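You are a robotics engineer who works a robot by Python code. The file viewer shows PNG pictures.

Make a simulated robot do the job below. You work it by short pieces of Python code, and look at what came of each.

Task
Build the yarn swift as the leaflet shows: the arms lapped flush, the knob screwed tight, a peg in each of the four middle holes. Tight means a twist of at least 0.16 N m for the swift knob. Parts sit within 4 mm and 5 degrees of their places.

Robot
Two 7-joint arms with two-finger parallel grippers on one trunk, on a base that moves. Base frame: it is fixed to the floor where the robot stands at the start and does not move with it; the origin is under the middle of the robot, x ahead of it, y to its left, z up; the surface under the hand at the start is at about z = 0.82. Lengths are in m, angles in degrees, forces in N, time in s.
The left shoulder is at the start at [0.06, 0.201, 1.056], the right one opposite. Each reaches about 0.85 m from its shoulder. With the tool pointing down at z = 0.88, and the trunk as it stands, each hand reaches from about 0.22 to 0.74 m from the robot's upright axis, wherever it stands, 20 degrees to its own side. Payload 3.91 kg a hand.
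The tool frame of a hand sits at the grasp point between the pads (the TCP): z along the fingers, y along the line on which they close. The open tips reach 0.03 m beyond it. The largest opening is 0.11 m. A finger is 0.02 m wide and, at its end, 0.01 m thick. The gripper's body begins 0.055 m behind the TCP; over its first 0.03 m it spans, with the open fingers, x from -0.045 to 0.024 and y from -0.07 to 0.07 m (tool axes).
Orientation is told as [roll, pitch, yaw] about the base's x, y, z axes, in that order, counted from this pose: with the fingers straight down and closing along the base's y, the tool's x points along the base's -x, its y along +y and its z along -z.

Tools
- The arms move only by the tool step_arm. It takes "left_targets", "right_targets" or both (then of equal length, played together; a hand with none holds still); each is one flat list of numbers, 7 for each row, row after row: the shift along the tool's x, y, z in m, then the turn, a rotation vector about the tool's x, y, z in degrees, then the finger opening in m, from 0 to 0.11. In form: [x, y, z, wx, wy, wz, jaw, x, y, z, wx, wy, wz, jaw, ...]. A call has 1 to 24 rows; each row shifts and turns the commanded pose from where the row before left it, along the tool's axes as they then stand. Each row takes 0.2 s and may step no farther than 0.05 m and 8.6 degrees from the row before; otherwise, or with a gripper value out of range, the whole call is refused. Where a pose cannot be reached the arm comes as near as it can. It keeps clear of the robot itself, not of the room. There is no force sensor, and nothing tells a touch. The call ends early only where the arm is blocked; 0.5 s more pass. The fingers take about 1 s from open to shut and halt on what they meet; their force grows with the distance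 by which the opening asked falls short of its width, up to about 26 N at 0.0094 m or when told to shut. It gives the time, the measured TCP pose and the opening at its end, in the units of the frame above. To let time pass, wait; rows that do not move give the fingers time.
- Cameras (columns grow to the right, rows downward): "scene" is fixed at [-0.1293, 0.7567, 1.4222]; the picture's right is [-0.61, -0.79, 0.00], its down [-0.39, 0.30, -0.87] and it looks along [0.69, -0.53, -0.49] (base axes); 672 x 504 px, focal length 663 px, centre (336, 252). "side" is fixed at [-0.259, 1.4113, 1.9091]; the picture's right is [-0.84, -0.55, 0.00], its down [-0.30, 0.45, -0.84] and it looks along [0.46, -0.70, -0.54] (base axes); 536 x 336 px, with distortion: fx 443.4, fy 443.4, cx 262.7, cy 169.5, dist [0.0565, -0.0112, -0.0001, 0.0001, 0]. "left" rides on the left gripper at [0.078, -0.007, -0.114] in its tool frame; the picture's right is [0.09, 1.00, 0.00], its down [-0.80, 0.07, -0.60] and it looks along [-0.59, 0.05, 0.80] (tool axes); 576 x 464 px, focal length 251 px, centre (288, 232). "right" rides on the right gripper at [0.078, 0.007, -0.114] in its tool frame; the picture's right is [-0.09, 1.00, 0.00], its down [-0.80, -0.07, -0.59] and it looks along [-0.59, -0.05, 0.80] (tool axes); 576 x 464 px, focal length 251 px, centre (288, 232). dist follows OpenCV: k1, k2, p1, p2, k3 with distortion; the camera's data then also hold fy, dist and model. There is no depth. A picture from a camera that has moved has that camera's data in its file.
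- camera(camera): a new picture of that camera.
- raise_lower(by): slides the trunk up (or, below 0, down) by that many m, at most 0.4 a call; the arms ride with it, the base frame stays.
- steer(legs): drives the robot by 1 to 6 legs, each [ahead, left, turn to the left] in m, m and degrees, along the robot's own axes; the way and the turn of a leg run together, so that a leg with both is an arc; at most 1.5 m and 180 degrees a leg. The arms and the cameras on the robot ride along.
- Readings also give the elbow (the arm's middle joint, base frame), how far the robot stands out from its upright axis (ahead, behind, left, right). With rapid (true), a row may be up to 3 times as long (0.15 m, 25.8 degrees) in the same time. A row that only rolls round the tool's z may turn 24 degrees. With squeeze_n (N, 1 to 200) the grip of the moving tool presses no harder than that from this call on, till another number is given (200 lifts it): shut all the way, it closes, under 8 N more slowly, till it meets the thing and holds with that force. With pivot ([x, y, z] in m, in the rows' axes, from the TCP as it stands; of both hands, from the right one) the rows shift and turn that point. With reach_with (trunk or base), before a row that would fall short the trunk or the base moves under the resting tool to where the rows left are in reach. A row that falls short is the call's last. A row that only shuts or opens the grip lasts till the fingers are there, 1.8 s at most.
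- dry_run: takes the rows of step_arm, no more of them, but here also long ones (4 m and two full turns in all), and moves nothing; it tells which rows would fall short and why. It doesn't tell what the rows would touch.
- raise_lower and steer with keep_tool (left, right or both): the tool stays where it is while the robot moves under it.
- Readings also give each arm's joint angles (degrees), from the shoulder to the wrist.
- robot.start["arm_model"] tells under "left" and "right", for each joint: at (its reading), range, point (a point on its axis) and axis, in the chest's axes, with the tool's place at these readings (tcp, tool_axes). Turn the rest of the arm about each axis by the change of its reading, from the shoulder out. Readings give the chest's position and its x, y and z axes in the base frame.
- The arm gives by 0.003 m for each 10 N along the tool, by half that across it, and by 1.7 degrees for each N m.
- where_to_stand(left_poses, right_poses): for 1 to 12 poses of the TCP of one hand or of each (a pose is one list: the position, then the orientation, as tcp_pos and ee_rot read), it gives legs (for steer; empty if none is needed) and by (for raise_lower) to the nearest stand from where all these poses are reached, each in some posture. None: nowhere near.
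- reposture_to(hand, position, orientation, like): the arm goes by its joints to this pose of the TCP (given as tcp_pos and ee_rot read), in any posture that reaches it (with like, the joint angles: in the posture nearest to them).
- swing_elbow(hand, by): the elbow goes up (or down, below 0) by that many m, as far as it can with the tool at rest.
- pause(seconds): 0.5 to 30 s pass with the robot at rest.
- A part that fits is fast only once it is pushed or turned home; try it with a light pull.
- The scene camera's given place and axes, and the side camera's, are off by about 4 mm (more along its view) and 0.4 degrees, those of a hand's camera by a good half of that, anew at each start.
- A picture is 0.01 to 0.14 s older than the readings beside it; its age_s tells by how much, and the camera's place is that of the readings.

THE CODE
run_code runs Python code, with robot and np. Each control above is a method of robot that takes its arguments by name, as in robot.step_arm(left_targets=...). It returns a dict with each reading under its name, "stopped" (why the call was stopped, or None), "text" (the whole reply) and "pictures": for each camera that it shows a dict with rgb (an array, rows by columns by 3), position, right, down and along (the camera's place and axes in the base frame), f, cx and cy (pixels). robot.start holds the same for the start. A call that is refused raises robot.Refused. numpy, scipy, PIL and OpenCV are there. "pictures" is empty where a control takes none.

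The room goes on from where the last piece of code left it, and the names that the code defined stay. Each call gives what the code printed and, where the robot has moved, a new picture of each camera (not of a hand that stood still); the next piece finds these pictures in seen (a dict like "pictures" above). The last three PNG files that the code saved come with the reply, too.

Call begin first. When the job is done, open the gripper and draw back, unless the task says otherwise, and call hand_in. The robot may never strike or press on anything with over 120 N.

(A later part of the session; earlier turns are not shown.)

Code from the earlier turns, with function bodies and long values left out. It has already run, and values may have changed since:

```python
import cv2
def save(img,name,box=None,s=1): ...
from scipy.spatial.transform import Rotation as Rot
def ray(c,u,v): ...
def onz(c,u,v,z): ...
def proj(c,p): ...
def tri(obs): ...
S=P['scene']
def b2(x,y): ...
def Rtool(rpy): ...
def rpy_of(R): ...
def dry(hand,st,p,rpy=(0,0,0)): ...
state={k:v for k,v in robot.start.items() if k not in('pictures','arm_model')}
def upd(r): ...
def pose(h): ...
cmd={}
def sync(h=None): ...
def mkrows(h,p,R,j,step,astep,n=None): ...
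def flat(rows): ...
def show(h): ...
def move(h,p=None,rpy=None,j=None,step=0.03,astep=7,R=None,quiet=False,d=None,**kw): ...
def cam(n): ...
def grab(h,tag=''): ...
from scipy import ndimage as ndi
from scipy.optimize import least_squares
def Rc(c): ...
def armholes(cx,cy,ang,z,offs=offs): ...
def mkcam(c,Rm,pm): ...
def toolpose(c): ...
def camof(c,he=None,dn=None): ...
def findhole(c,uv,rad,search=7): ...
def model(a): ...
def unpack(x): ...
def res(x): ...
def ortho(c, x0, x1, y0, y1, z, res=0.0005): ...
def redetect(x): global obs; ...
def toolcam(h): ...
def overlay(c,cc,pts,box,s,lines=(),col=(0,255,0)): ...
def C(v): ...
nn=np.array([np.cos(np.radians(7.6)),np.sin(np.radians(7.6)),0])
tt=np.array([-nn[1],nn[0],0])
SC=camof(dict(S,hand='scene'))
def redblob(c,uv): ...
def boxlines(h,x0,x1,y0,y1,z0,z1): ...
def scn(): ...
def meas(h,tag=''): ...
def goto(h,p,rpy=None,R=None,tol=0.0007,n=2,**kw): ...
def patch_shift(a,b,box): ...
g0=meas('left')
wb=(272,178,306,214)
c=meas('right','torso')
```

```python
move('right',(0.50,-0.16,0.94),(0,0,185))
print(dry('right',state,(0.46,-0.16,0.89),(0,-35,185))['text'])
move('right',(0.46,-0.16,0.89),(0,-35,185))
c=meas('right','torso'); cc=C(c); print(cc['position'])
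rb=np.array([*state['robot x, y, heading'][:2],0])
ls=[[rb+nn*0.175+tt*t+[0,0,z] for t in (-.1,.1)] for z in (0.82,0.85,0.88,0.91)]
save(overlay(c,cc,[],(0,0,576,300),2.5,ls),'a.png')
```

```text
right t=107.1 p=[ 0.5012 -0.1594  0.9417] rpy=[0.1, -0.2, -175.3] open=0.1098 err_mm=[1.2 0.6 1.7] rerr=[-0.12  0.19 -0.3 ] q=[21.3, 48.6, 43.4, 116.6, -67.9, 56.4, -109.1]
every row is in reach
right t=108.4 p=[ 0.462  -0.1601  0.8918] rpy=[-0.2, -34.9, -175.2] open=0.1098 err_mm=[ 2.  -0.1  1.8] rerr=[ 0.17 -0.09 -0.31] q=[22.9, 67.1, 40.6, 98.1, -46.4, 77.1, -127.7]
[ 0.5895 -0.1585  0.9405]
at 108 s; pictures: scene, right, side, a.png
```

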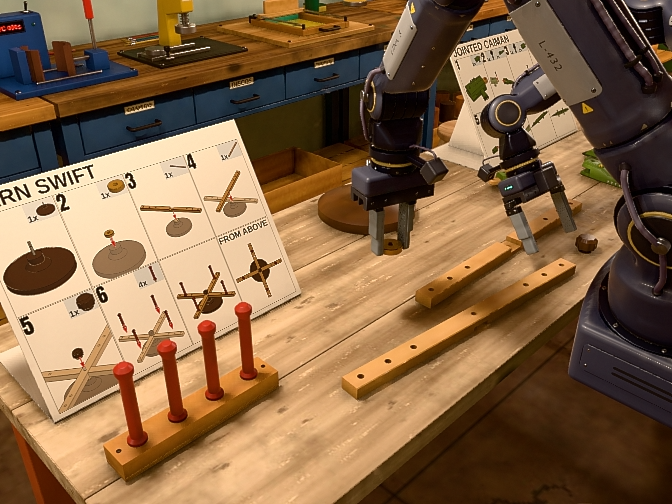

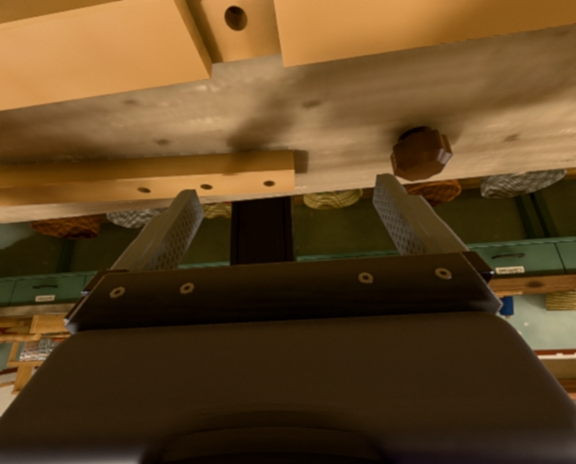

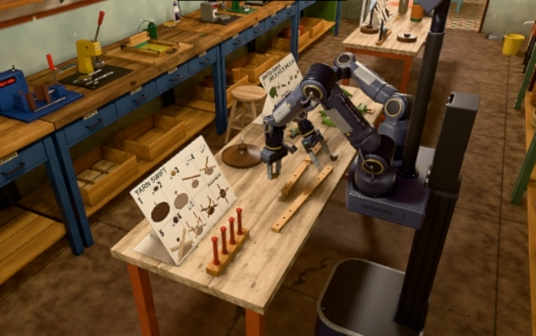

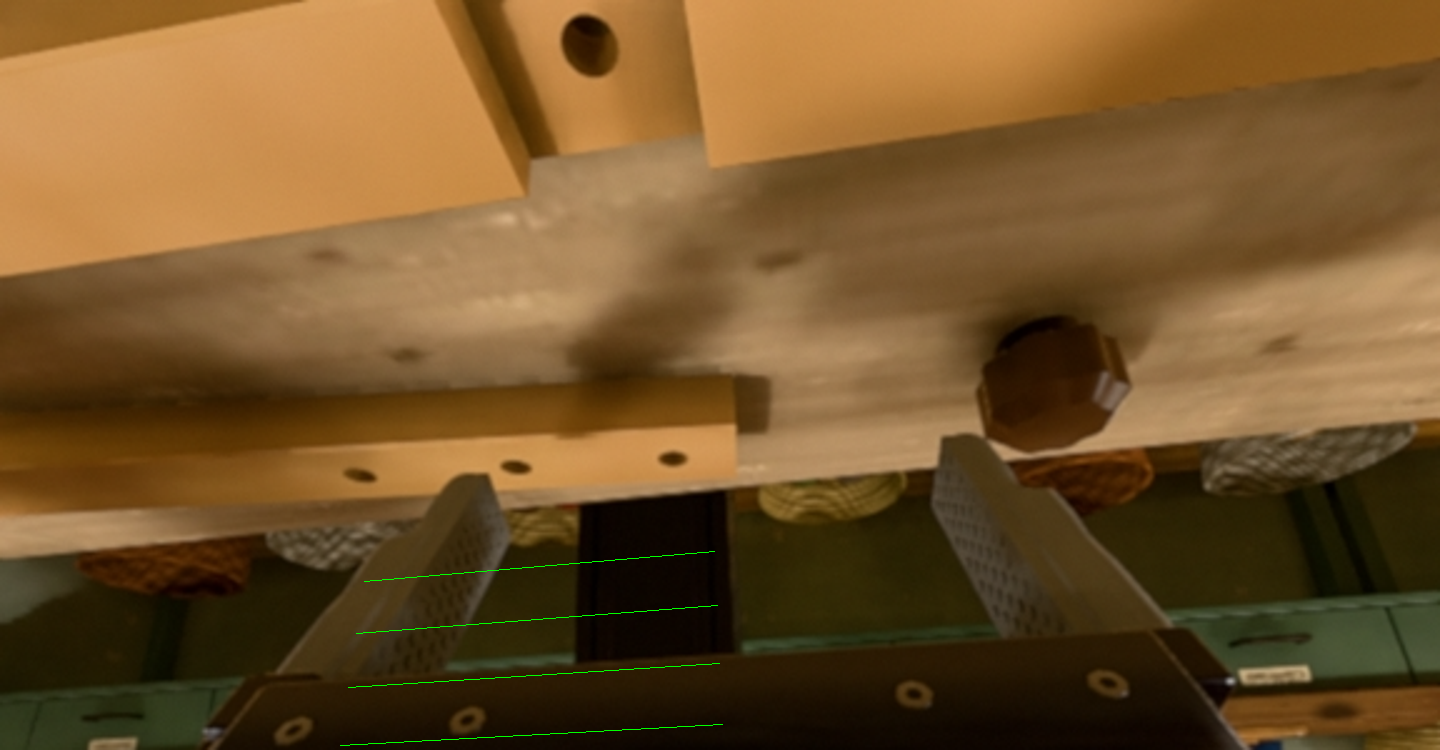

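```python
move('right',(0.50,-0.18,0.97),(0,0,170))
move('right',(0.50,-0.20,1.0),(0,0,60))
move('left',(0.48,0.12,1.0),(0,0,-10),step=0.015)
for leg in ([0.05,-0.05,0],[0.05,0,0],[0.05,0,0]):
    t0=state['time']; r=upd(robot.steer(legs=[leg])); print(r['stopped'],state['time']-t0,state['robot x, y, heading'],state['trunk travel left (down, up)'],state['left_opening'])
    if r['stopped']: break
sync(); show('left'); show('right')
```

```text
right t=110.1 p=[ 0.5015 -0.1804  0.9703] rpy=[-0.2, -0.1, 169.8] open=0.1098 err_mm=[ 1.5 -0.4  0.3] rerr=[ 0.21  0.06 -0.2 ] q=[23.3, 41.4, 43.9, 117.3, -60.8, 56.3, -101.4]
right t=113.8 p=[ 0.5006 -0.1995  1.0019] rpy=[0.0, -0.3, 59.4] open=0.1098 err_mm=[0.6 0.5 1.9] rerr=[ 0.26 -0.15 -0.6 ] q=[12.3, 28.9, 27.4, 117.9, -44.3, 50.0, -6.0]
left t=115.1 p=[0.481  0.1196 1.001 ] rpy=[0.0, 0.3, -10.3] open=0.0342 err_mm=[ 1.  -0.4  1. ] rerr=[ 0.05  0.3  -0.3 ] q=[-4.3, 29.8, 7.5, 113.0, -33.1, 46.7, 18.3]
None 1.6000000000000085 [0.1526, -0.1291, 7.4] [-0.585, 0.005] 0.0342
None 1.5 [0.1967, -0.1297, 7.5] [-0.585, 0.005] 0.0342
None 1.2999999999999972 [0.2456, -0.1213, 7.6] [-0.585, 0.005] 0.0342
left t=119.5 p=[0.6349 0.092  0.9992] rpy=[-0.1, 0.4, -10.3] open=0.0342 err_mm=[0. 0. 0.] rerr=[0. 0. 0.] q=[-4.2, 29.9, 7.5, 112.9, -33.1, 46.7, 18.2]
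right t=119.5 p=[ 0.6565 -0.2298  1.002 ] rpy=[-0.1, -0.3, 59.5] open=0.1098 err_mm=[0. 0. 0.] rerr=[0. 0. 0.] q=[12.3, 29.1, 27.4, 117.8, -44.3, 50.0, -6.2]
at 119 s; pictures: scene, right, left, side
```

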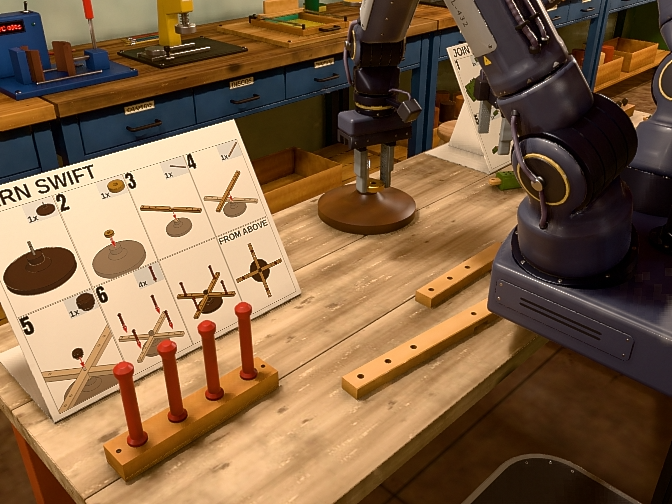

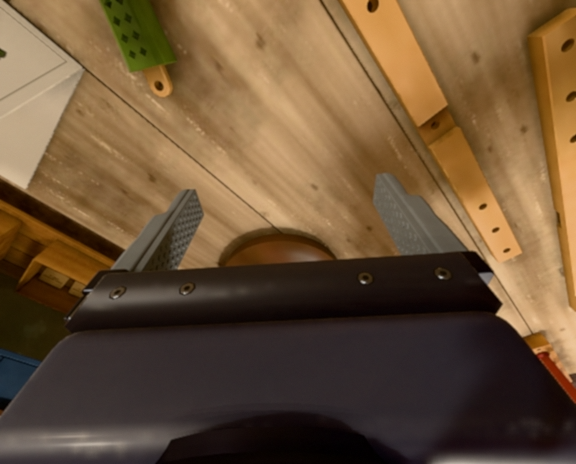

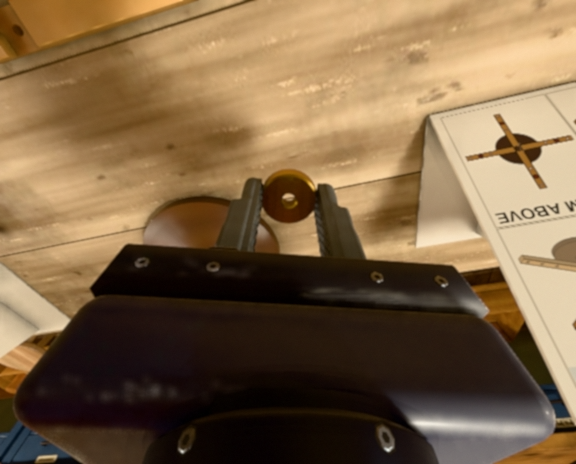

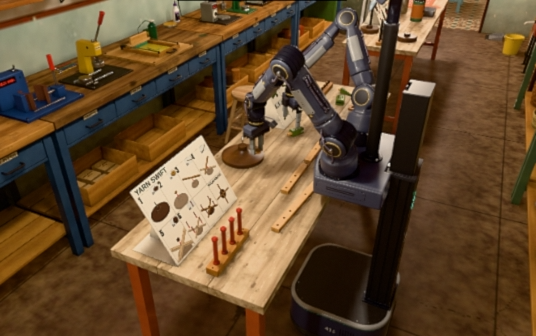

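```python
sv=[]
for p,rpy in [((0.80,-0.05,1.01),(0,0,90)),((0.805,-0.045,0.985),(0,0,10)),((0.805,-0.045,0.985),(0,0,-60)),((0.805,-0.045,0.985),(0,0,70)),((0.805,-0.045,0.985),(0,0,140))]:
    move('right',p,rpy); upd(robot.pause(seconds=0.5)); sv.append(meas('right','spindle'))
save(np.hstack([v['rgb'][90:260,230:350] for v in sv]),'a.png',s=3)
```

```text
right t=121.5 p=[ 0.7993 -0.0496  1.0073] rpy=[0.2, 0.0, 90.0] open=0.1098 err_mm=[-0.7  0.4 -2.7] rerr=[0.  0.2 0. ] q=[-7.2, 61.1, 30.7, 68.3, -47.2, 72.8, -35.1]
right t=124.7 p=[ 0.8059 -0.0446  0.9838] rpy=[0.0, 0.3, 9.5] open=0.1098 err_mm=[ 0.9  0.4 -1.2] rerr=[-0.05  0.3  -0.5 ] q=[-13.9, 61.5, 16.3, 66.9, -36.1, 66.2, 39.6]
right t=127.7 p=[ 0.8049 -0.0457  0.9843] rpy=[0.0, 0.1, -60.0] open=0.1098 err_mm=[-0.1 -0.7 -0.7] rerr=[ 0.09  0.05 -0.  ] q=[-21.0, 60.3, 2.6, 67.4, -23.4, 62.3, 102.8]
right t=132.5 p=[ 0.8041 -0.0444  0.9847] rpy=[0.0, 0.1, 69.9] open=0.1098 err_mm=[-0.9  0.6 -0.3] rerr=[-0.09  0.03 -0.1 ] q=[-8.9, 63.3, 26.5, 67.4, -45.7, 69.4, -15.8]
right t=135.4 p=[ 0.8047 -0.0449  0.9837] rpy=[0.0, 0.0, 140.0] open=0.1098 err_mm=[-0.3  0.1 -1.3] rerr=[0. 0. 0.] q=[-3.2, 66.3, 38.3, 67.7, -56.2, 74.0, -81.5]
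at 136 s; pictures: scene, right, side, a.png
```

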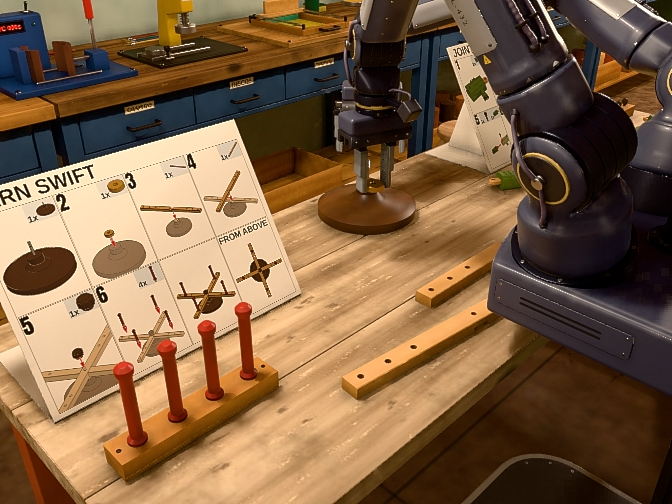

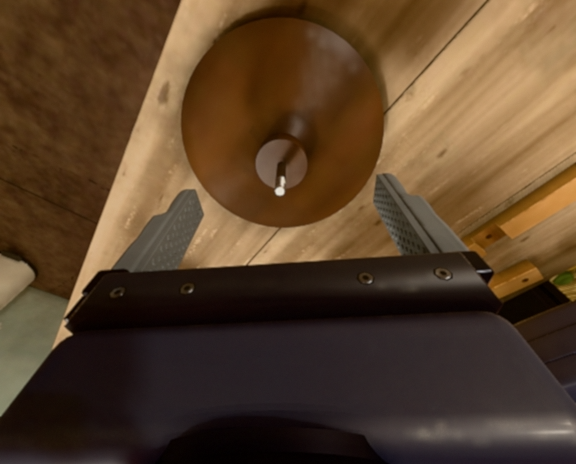

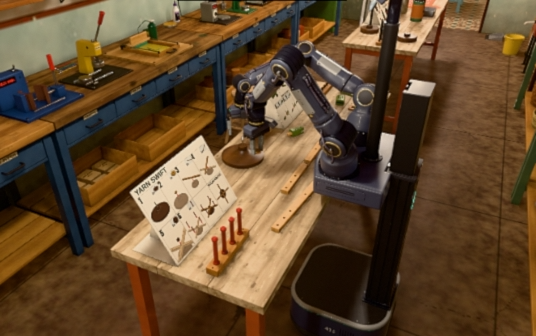

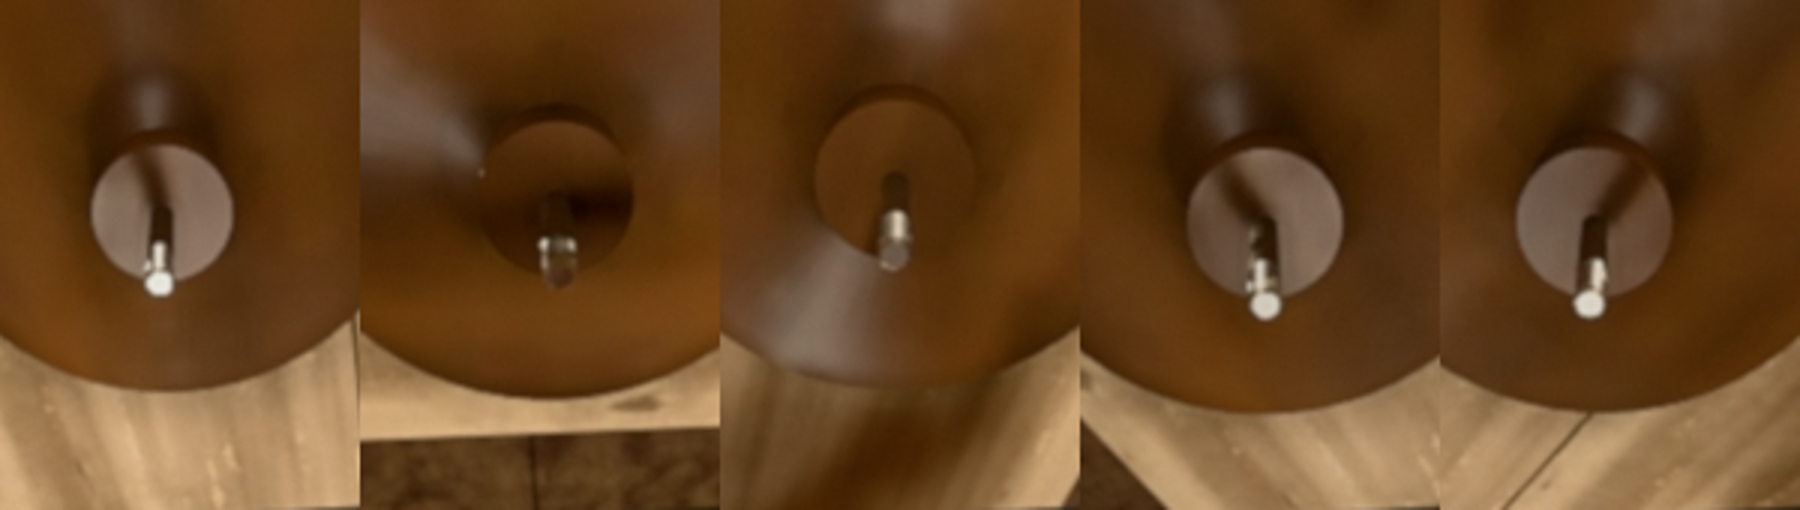

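```python
tops=[(159,283),(559,275),(893,256),(1266,305),(1589,304)]
hubs=[(162,213),(556,196),(895,178),(1265,223),(1594,222)]
def px(i,q): return (230+(q[0]-360*i)/3,90+q[1]/3)
SP,e=tri([(C(v),*px(i,q)) for i,(v,q) in enumerate(zip(sv,tops))]); print(SP,e*1000)
HB,e=tri([(C(v),*px(i,q)) for i,(v,q) in enumerate(zip(sv,hubs))]); print(HB,e*1000)
def circ(c,r,n=60): 
    a=np.linspace(0,2*np.pi,n); return np.array(c)+r*np.stack([np.cos(a),np.sin(a),0*a],1)
ims=[overlay(v,C(v),[],(250,115,320,205),5,[circ(SP,0.0038),circ([SP[0],SP[1],HB[2]],0.022),circ([SP[0],SP[1],HB[2]],0.004)]) for v in sv]
save(np.hstack(ims),'a.png')
save(overlay(S,SC,[SP,HB],(310,150,425,240),10,[circ([SP[0],SP[1],HB[2]],0.022),circ([SP[0],SP[1],0.82],0.1),circ([SP[0],SP[1],0.836],0.1)]),'b.png')
```

```text
[ 0.8032 -0.0376  0.9376] [0.2149 0.3681 0.2496 0.8537 0.4311]
[ 0.8032 -0.0371  0.8857] [0.1552 0.4674 0.0787 0.8688 0.5371]
at 136 s; pictures: a.png, b.png
```

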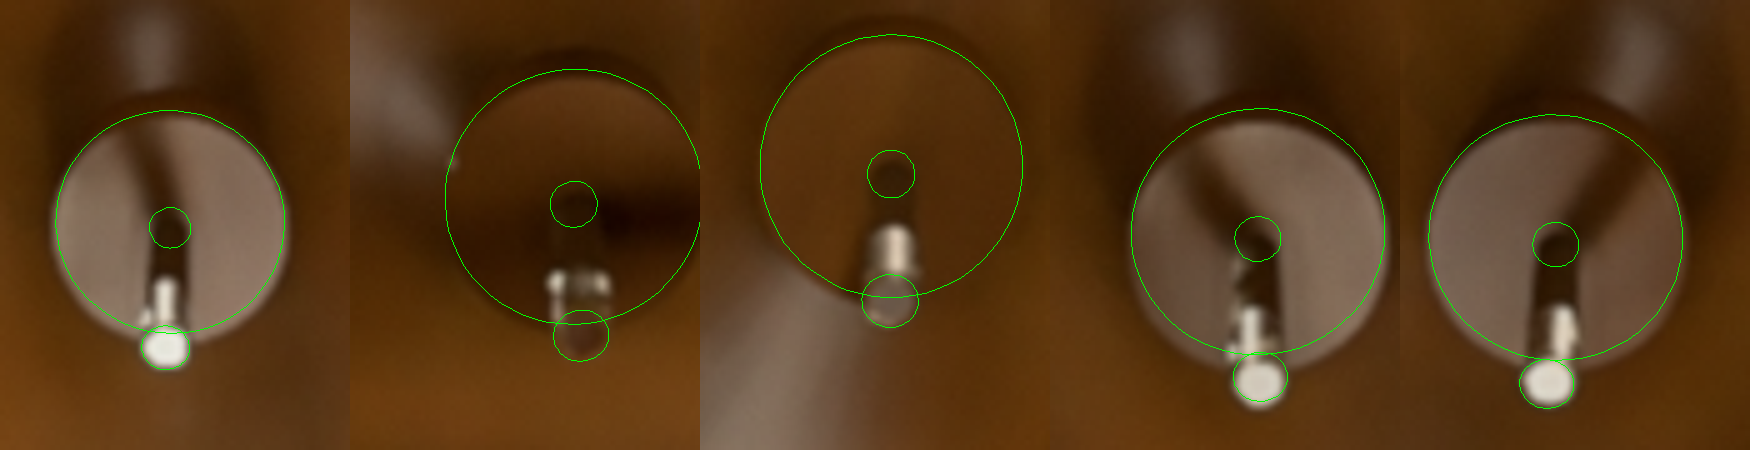

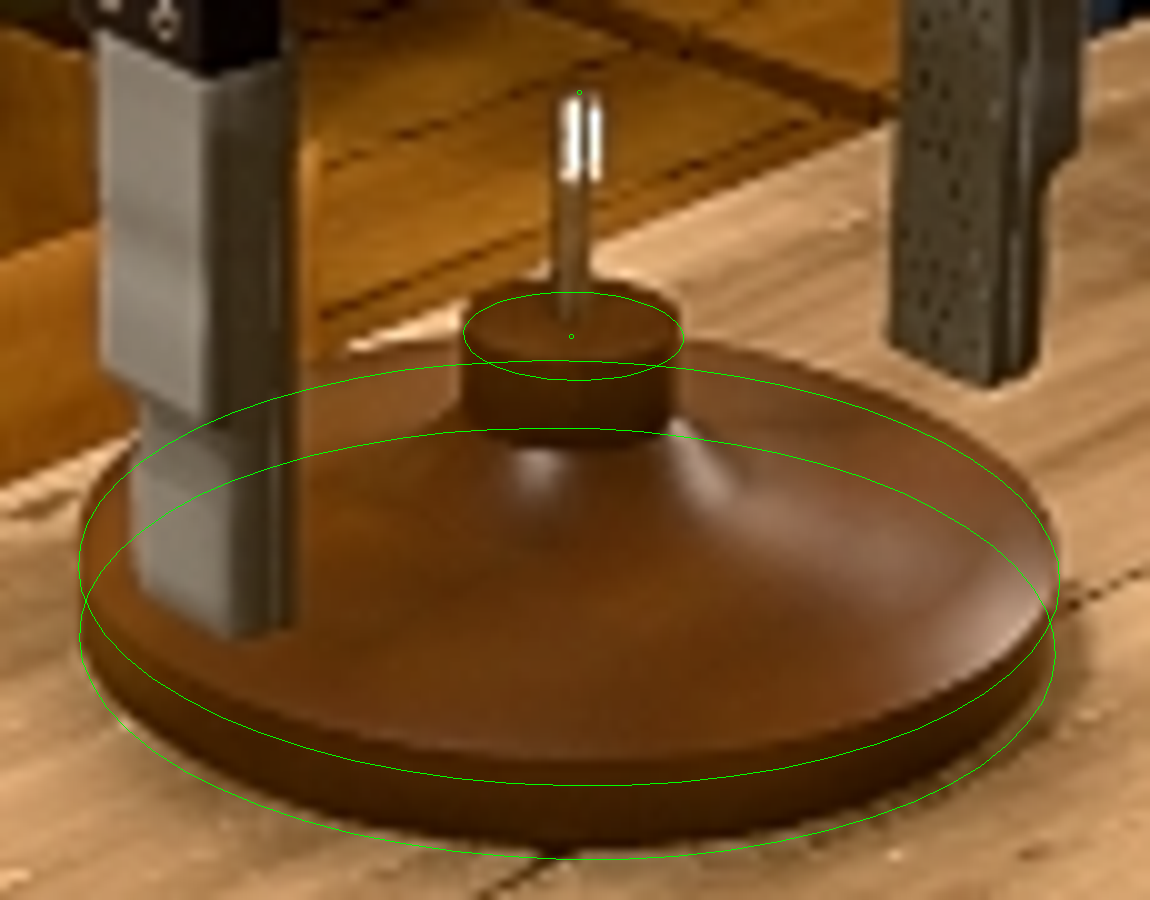

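```python
def sample(g,uv): return ndi.map_coordinates(g,[uv[...,1]-0.5,uv[...,0]-0.5],order=1,mode='nearest')
def lum(c): return c['rgb'].astype(float).mean(-1)
def gripmask(h,op):
    # True where the hand itself hides the picture
    tc=toolcam(h); m=np.zeros((464,576),np.uint8)
    for sy in(-1,1):
        pts=np.array([[x,sy*(op/2+dy),z] for x in(-.0115,.0115) for dy,z in((-.001,.032),(.012,.032),(-.001,-.06),(.022,-.06),(.018,.005))])
        cv2.fillConvexPoly(m,cv2.convexHull(proj(tc,pts).astype(np.int32)),1)
    if h=='left': poly=[(70,285),(105,235),(470,260),(576,380),(576,464),(0,464),(0,380)]
    else: poly=[(55,330),(95,265),(480,245),(510,305),(576,380),(576,464),(0,464),(0,400)]
    cv2.fillPoly(m,[np.array(poly,np.int32)],1)
    return ndi.binary_dilation(m>0,iterations=2)
def edgepts(g,uv,nrm,w=4,sign=1,minc=20):
    s=np.arange(-w,w+.01,0.25); prof=sample(g,uv[:,None,:]+s[None,:,None]*nrm[:,None,:])
    d=ndi.gaussian_filter1d(prof,2.5,axis=1,order=1,mode='nearest')*4
    d=np.abs(d) if sign==0 else d*sign
    i=d[:,2:-2].argmax(1)+2; k=np.arange(len(uv)); a,b,c_=d[k,i-1],d[k,i],d[k,i+1]
    off=s[i]+0.25*np.clip(0.5*(a-c_)/(a-2*b+c_-1e-9),-1,1)
    return uv+off[:,None]*nrm,(b>minc/3)&(i>2)&(i<len(s)-3)
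def fitcircle(c,cc,ctr,r,free='xyz',sign=1,w=4,mask=None,g=None,minc=20,arc=None,n=180,ex=np.array([1.,0,0]),ey=np.array([0,1.,0])):
    g=lum(c) if g is None else g; ctr=np.array(ctr,float); a=np.linspace(0,2*np.pi,n,endpoint=False); ez=np.cross(ex,ey)
    if arc is not None: a=np.radians(np.concatenate([np.linspace(*q,n//2) for q in arc]))
    D=np.outer(np.cos(a),ex)+np.outer(np.sin(a),ey); Tn=np.outer(-np.sin(a),ex)+np.outer(np.cos(a),ey)
    for it in range(3):
        uv=proj(cc,ctr+r*D); tg=proj(cc,ctr+r*D+1e-4*Tn)-uv; nr=np.stack([tg[:,1],-tg[:,0]],1); nr/=np.linalg.norm(nr,axis=1)[:,None]
        nr*=np.sign(((proj(cc,ctr+r*1.01*D)-uv)*nr).sum(1))[:,None]
        ok=(uv[:,0]>5)&(uv[:,0]<g.shape[1]-5)&(uv[:,1]>5)&(uv[:,1]<g.shape[0]-5)
        if mask is not None: ok&=~mask[np.clip(uv[:,1].astype(int),0,463),np.clip(uv[:,0].astype(int),0,575)]
        e,good=edgepts(g,uv,nr,w if it==0 else min(w,2.5),sign,minc); ok&=good
        def f(q):
            d=dict(zip(free,q)); cn=ctr+d.get('x',0)*ex+d.get('y',0)*ey+d.get('z',0)*ez
            return ((proj(cc,cn+(r+d.get('r',0))*D[ok])-e[ok])*nr[ok]).sum(1)
        s=least_squares(f,np.zeros(len(free)),loss='cauchy',f_scale=0.25,x_scale=1e-3); d=dict(zip(free,s.x))
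        ctr=ctr+d.get('x',0)*ex+d.get('y',0)*ey+d.get('z',0)*ez; r+=d.get('r',0)
    return ctr,r,int(ok.sum()),float(np.median(np.abs(s.fun))),e[ok]
for i,v in enumerate(sv):
    cc=C(v); m=gripmask('right',0.11)
    b=fitcircle(v,cc,[SP[0],SP[1],0.84],0.1,'xyz',mask=m)
    dz=b[0][2]-0.84
    print(b[:4],'top at z',onz(cc,*px(i,tops[i]),0.9376+dz)-b[0],'hub',onz(cc,*px(i,hubs[i]),0.887+dz)-b[0])
print(fitcircle(S,SC,[SP[0],SP[1],0.84],0.1,'z',arc=[(-100,20)])[:4])
```

```text
(array([ 0.8032, -0.0374,  0.8408]), 0.1, 134, 0.08034874830132202) top at z [ 0.0001 -0.0007  0.0976] hub [ 0.     -0.0005  0.047 ]
(array([ 0.8034, -0.0373,  0.8412]), 0.1, 146, 0.07267767322323587) top at z [-0.0012 -0.0003  0.0976] hub [-0.0016  0.      0.047 ]
(array([ 0.8034, -0.0375,  0.8413]), 0.1, 133, 0.08540001631971536) top at z [-0.0006  0.0003  0.0976] hub [-0.0006  0.0012  0.047 ]
(array([ 0.8038, -0.0364,  0.8413]), 0.1, 130, 0.07881539482684055) top at z [-0.0004 -0.001   0.0976] hub [-0.0005 -0.0009  0.047 ]
(array([ 0.8028, -0.0377,  0.8406]), 0.1, 125, 0.06746216175604935) top at z [ 0.0008 -0.0005  0.0976] hub [ 0.0008 -0.0005  0.047 ]
(array([ 0.8032, -0.0376,  0.8418]), 0.1, 67, 0.36951733028657247)
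at 136 s; pictures: none, as the robot has not moved
```

```python
SP=np.array([0.8033,-0.0374,0.937]); ZR=0.841
move('right',(0.80,-0.06,1.03),(0,0,90)); move('right',(0.70,-0.28,1.03),(0,0,60))
c=meas('left'); TL=toolcam('left'); TR=toolcam('right')
g=c['rgb'][...,2].astype(float)
sub=g[190:204,280:298]; lo=np.percentile(sub,30); hi=sub.max(); m=np.clip((sub-lo)/(hi-lo)-0.3,0,0.4)
lab,n=ndi.label(m>0); m*=lab==lab[6,8]
yy,xx=np.mgrid[190:204,280:298]+0.5; uv=np.array([(m*xx).sum(),(m*yy).sum()])/m.sum(); print(uv,onz(TL,*uv,0.0263))
a=fitcircle(c,TL,[0,0,0.0303],0.0175,'xy',arc=[(-50,50)],g=g,w=3); b=fitcircle(c,TL,[0,0,0.0223],0.0175,'xy',arc=[(130,230)],g=g,w=3); print(a[:4],b[:4])
WH=onz(TL,*uv,0.0263)
save(overlay(c,TL,[WH],(250,160,330,235),12,[circ([*WH[:2],0.0303],0.0175),circ([*WH[:2],0.0223],0.0175),circ([*WH[:2],0.0223],0.0043),circ([*WH[:2],0.0303],0.0043)]),'a.png')
move('left',(SP[0],SP[1],1.01),(0,0,-20),step=0.015); c=meas('left')
```

```text
right t=138.0 p=[ 0.7995 -0.0586  1.0293] rpy=[0.0, 0.1, 89.7] open=0.1098 err_mm=[-0.5  1.4 -0.7] rerr=[-0.1  0.  -0.3] q=[-6.1, 58.8, 32.6, 68.8, -47.3, 75.0, -35.3]
right t=140.3 p=[ 0.6989 -0.2818  1.0272] rpy=[0.0, 0.1, 60.1] open=0.1098 err_mm=[-1.1 -1.8 -2.8] rerr=[-0.09  0.05  0.1 ] q=[20.2, 26.6, 28.7, 109.4, -40.0, 56.4, -21.0]
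[288.5534 196.8365] [-0.0002 -0.0003  0.0263]
(array([-0.0003, -0.0001,  0.0303]), 0.0175, 90, 0.049112591796452616) (array([-0.0008, -0.0001,  0.0223]), 0.0175, 90, 0.04428557029942841)
left t=144.5 p=[ 0.8042 -0.0395  1.0105] rpy=[0.1, 0.0, -19.8] open=0.0342 err_mm=[ 0.9 -2.1  0.5] rerr=[ 0.09 -0.03  0.2 ] q=[-16.5, 57.8, 11.6, 67.4, -30.8, 67.2, 11.3]
at 144 s; pictures: scene, right, left, side, a.png
```

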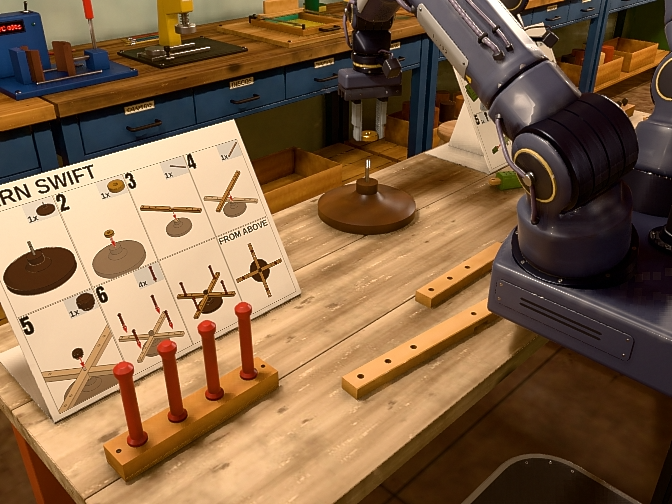

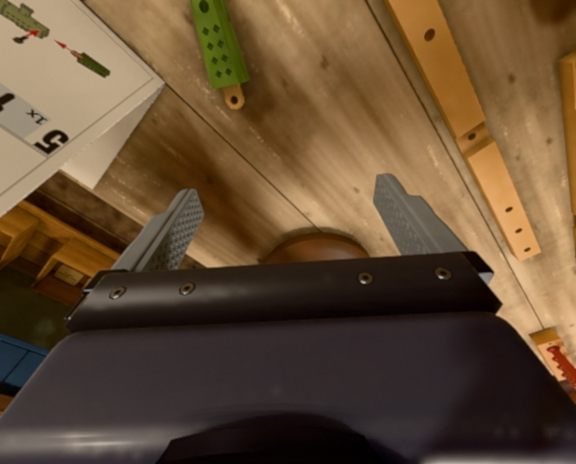

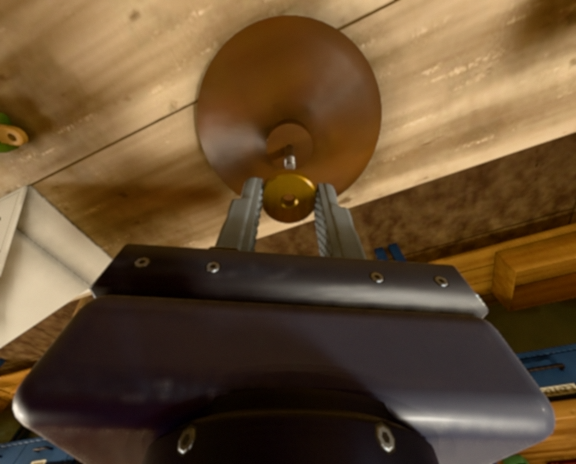

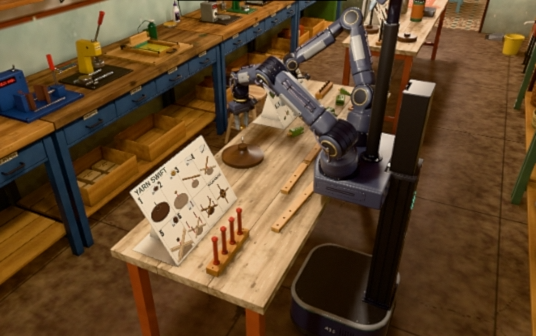

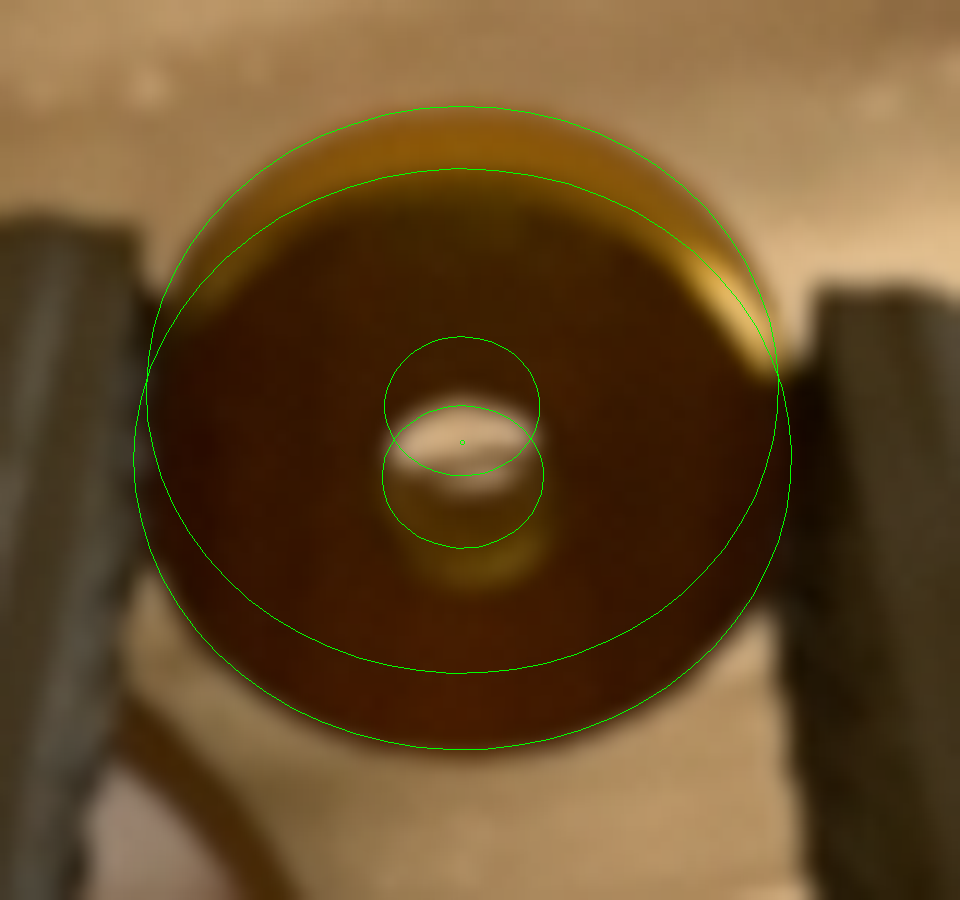

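```python
WH=np.array([-0.0005,-0.0001,0.0303])
def rim(c,extra=None):
    m=gripmask(c['hand'],c['open'])
    if extra is not None: m=m|extra
    return fitcircle(c,C(c),[SP[0],SP[1],ZR],0.1,'xyz',mask=m,g=c['rgb'][...,1].astype(float))
def offs_spindle(c,ptool,extra=None):
    b=rim(c,extra); tip=b[0]+[0,0,SP[2]-ZR]; p,R=c['tp']
    return p+R@ptool-tip,b
def servo(h,ptool,gap,tol=0.00025,n=6,extra=None,gain=0.8):
    for i in range(n+1):
        c=meas(h); e,b=offs_spindle(c,ptool,extra); e2=e-[0,0,gap]
        tilt=Rot.from_matrix(c['tp'][1]).apply([0,0,1])
        print('off mm',np.round(e*1000,2),'rim',b[0],b[2],round(b[3],2),'tilt',np.round(np.degrees(tilt[:2]),2))
        if (np.abs(e2[:2]).max()<tol and abs(e2[2])<0.001) or i==n: return c,e
        move(h,d=-e2*gain,quiet=True,step=0.008); upd(robot.pause(seconds=0.5))
wm=np.zeros((464,576),bool); wm[165:228,258:322]=True
move('left',(SP[0],SP[1],0.976),step=0.01)
c,e=servo('left',WH,0.003,extra=wm)
save(c['rgb'],'a.png',(250,130,330,235),10)
save(scn()['rgb'],'b.png',(330,110,410,200),10)
```

```text
left t=145.8 p=[ 0.8035 -0.0382  0.9763] rpy=[0.1, 0.0, -19.8] open=0.0342 err_mm=[ 0.2 -0.8  0.3] rerr=[ 0.09 -0.03  0.2 ] q=[-15.8, 60.4, 10.6, 68.7, -31.6, 63.0, 11.9]
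off mm [ 0.16 -1.63  9.11] rim [ 0.8038 -0.0376  0.8406] 106 0.09 tilt [-0.01  0.07]
off mm [ 0.4  -0.07  4.74] rim [ 0.8025 -0.0378  0.8404] 113 0.09 tilt [-0.02  0.09]
off mm [ 0.67 -0.27  3.3 ] rim [ 0.8033 -0.0372  0.8405] 117 0.09 tilt [-0.01  0.08]
off mm [-0.41 -0.32  3.36] rim [ 0.8031 -0.0379  0.8405] 120 0.1 tilt [0.02 0.08]
off mm [0.23 0.63 2.67] rim [ 0.8031 -0.0384  0.8408] 122 0.08 tilt [-0.02  0.11]
off mm [-0.04  0.14  2.65] rim [ 0.8037 -0.0379  0.8411] 121 0.08 tilt [-0.03  0.02]
at 151 s; pictures: scene, left, side, a.png, b.png
```

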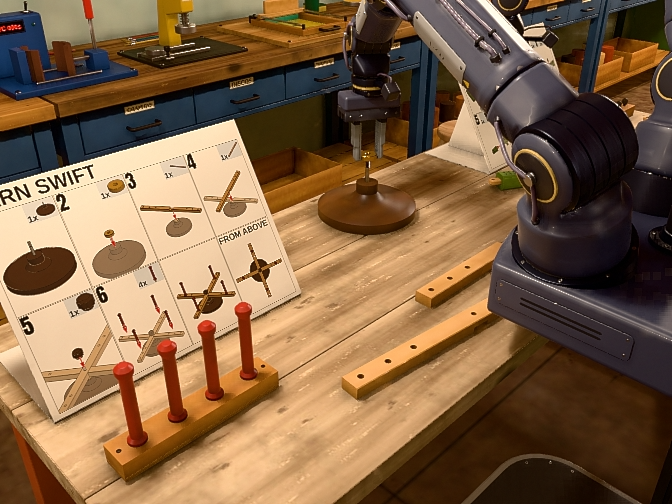

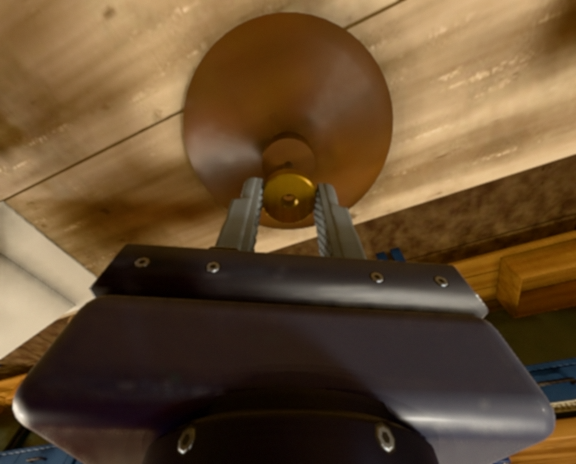

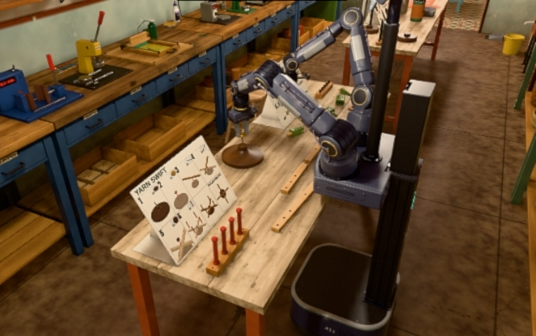

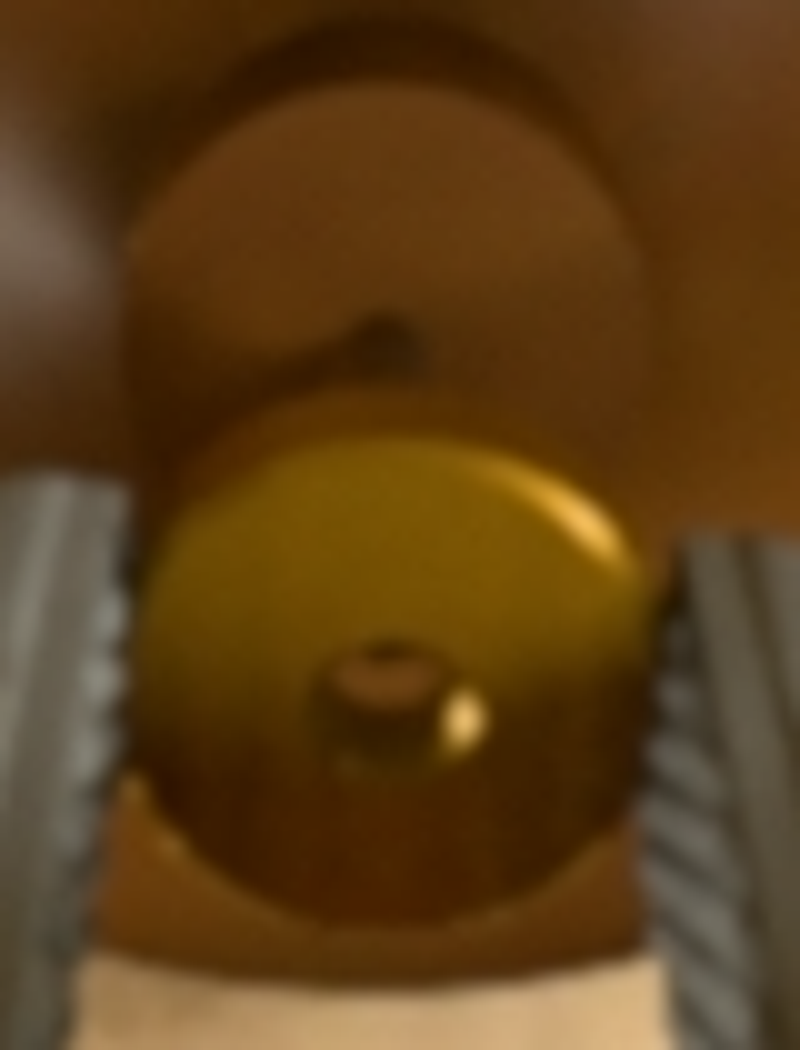

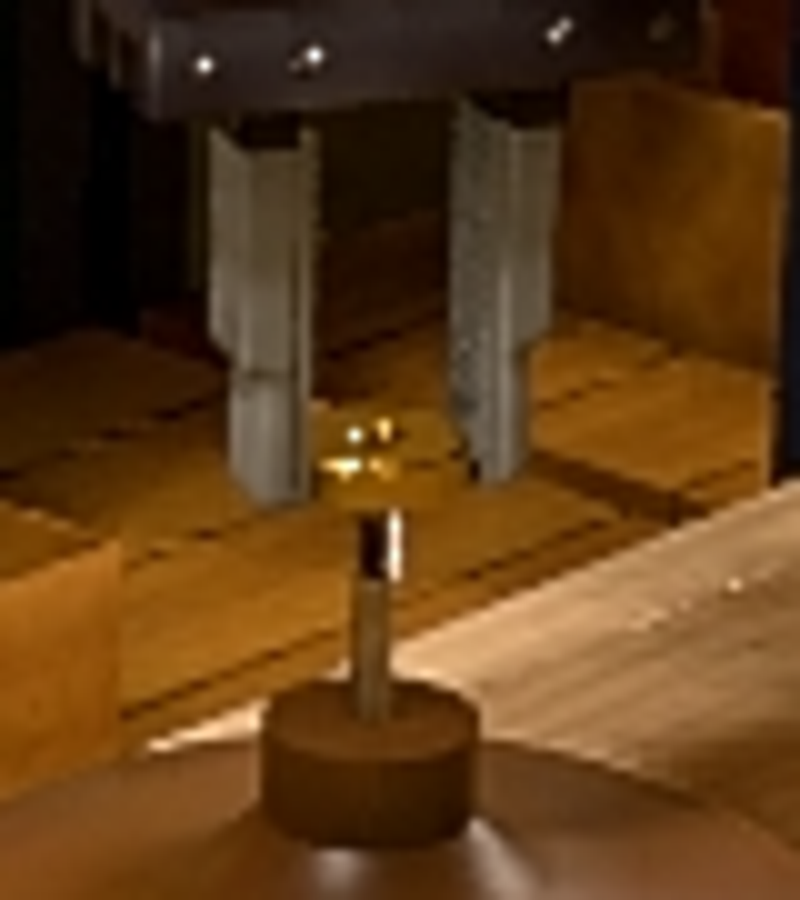

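```python
ims=[]
for dz in (0.003,0.002,0.003):
    move('left',d=(0,0,-dz),quiet=True,step=0.002); c=meas('left'); e,b=offs_spindle(c,WH,wm)
    print(cmd['left'][0],np.round(e*1000,2),b[0],state['left_opening']); ims.append(c['rgb'][150:235,250:330])
save(np.hstack(ims),'a.png',s=7)
```

```text
[ 0.8025 -0.0361  0.9665] [ 0.32 -0.09  0.57] [ 0.8034 -0.0379  0.8406] 0.0342
[ 0.8025 -0.0361  0.9645] [ 0.49  0.43 -2.26] [ 0.802  -0.0374  0.8409] 0.0342
[ 0.8025 -0.0361  0.9615] [ 0.61  0.35 -4.84] [ 0.8031 -0.0377  0.8404] 0.0342
at 153 s; pictures: scene, left, side, a.png
```

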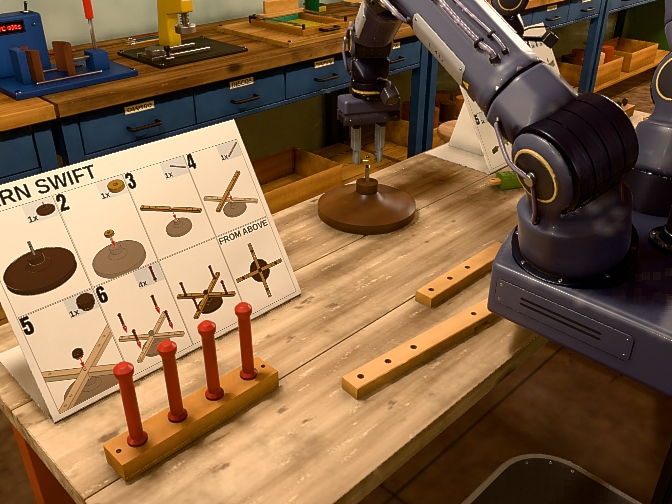

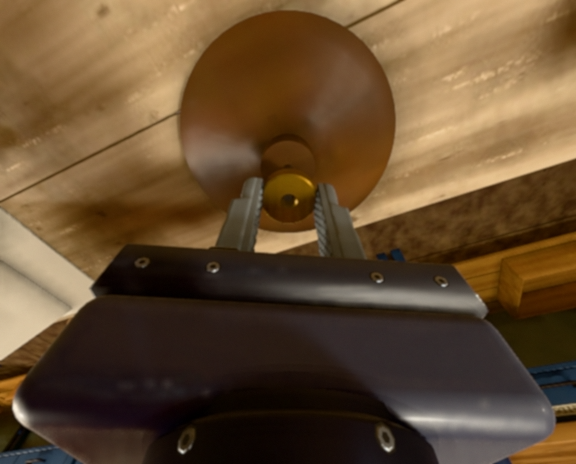

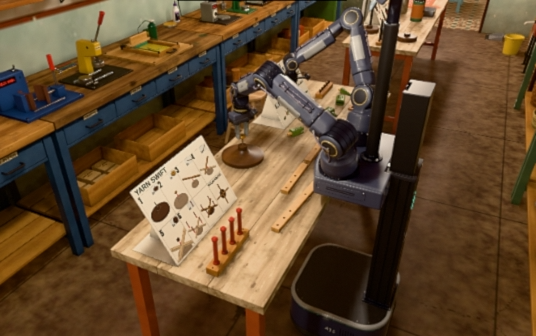

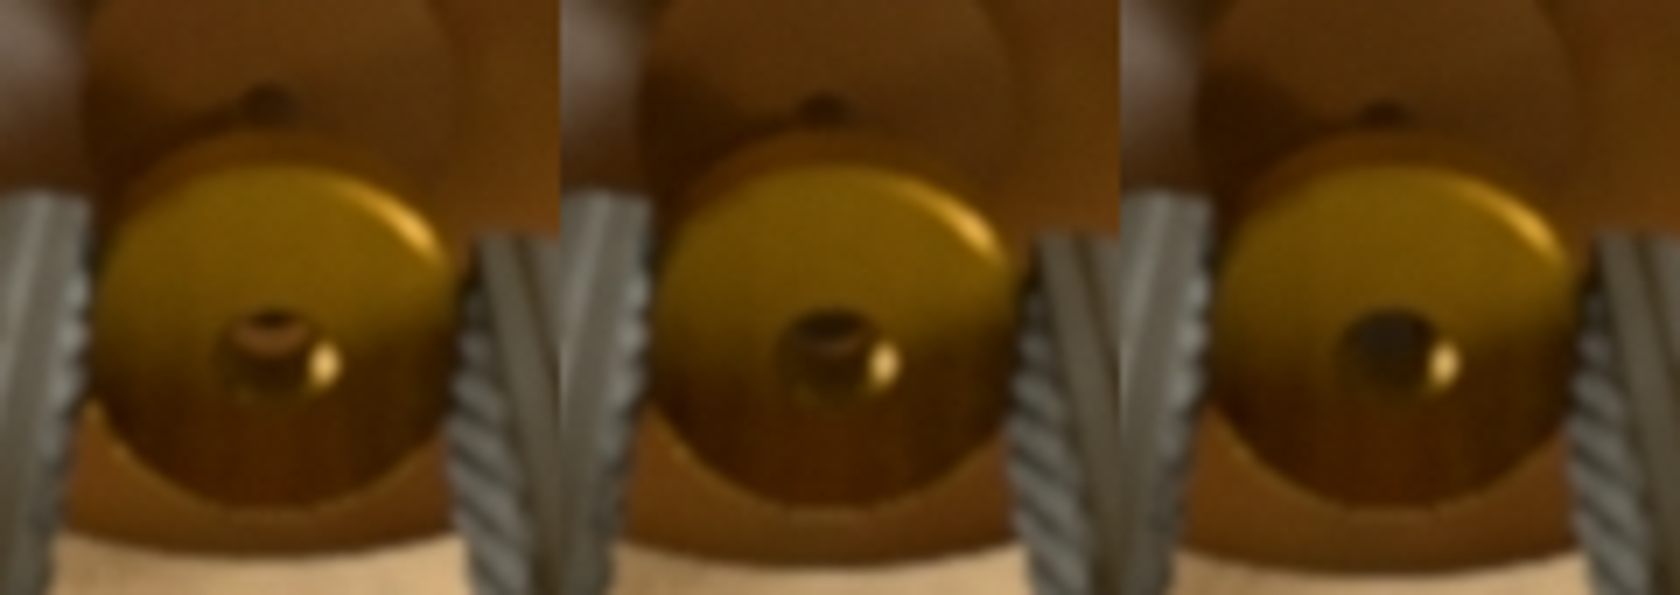

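```python
wm[165:250,258:322]=True
ims=[]
for dz in (0.008,0.01,0.01,0.01,0.004,0.002,0.0015,0.0015):
    move('left',d=(-0.5*e[0],-0.5*e[1],-dz),quiet=True,step=0.004); c=meas('left'); e,b=offs_spindle(c,WH,wm)
    print(cmd['left'][0],c['tp'][0],np.round(e*1000,2),b[0],state['left_opening']); ims.append(c['rgb'][150:235,250:330])
    if c['tp'][0][2]-cmd['left'][0][2]>0.004: break
save(np.hstack(ims[-4:]),'a.png',s=5)
save(scn()['rgb'],'b.png',(330,130,410,220),10)
```

```text
[ 0.8022 -0.0362  0.9535] [ 0.8026 -0.0378  0.9537] [ -0.43   0.09 -13.62] [ 0.8036 -0.0381  0.8411] 0.0342
[ 0.8024 -0.0363  0.9435] [ 0.8035 -0.038   0.9436] [  0.24   0.02 -23.73] [ 0.8038 -0.0384  0.8411] 0.0339
[ 0.8022 -0.0363  0.9335] [ 0.8028 -0.038   0.9352] [  0.85   0.04 -32.95] [ 0.8023 -0.0383  0.8418] 0.0339
[ 0.8018 -0.0363  0.9235] [ 0.8026 -0.0375  0.9245] [  0.44  -0.42 -42.79] [ 0.8025 -0.0374  0.841 ] 0.0339
[ 0.8016 -0.0361  0.9195] [ 0.8028 -0.0389  0.9208] [  0.29  -0.26 -46.38] [ 0.803  -0.039   0.8409] 0.0339
[ 0.8015 -0.036   0.9175] [ 0.8027 -0.0374  0.9202] [  0.27  -0.31 -47.69] [ 0.8029 -0.0374  0.8416] 0.0339
[ 0.8013 -0.0358  0.916 ] [ 0.8026 -0.0374  0.9202] [  0.3   -0.31 -47.7 ] [ 0.8028 -0.0374  0.8416] 0.0339
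at 158 s; pictures: scene, left, side, a.png, b.png
```

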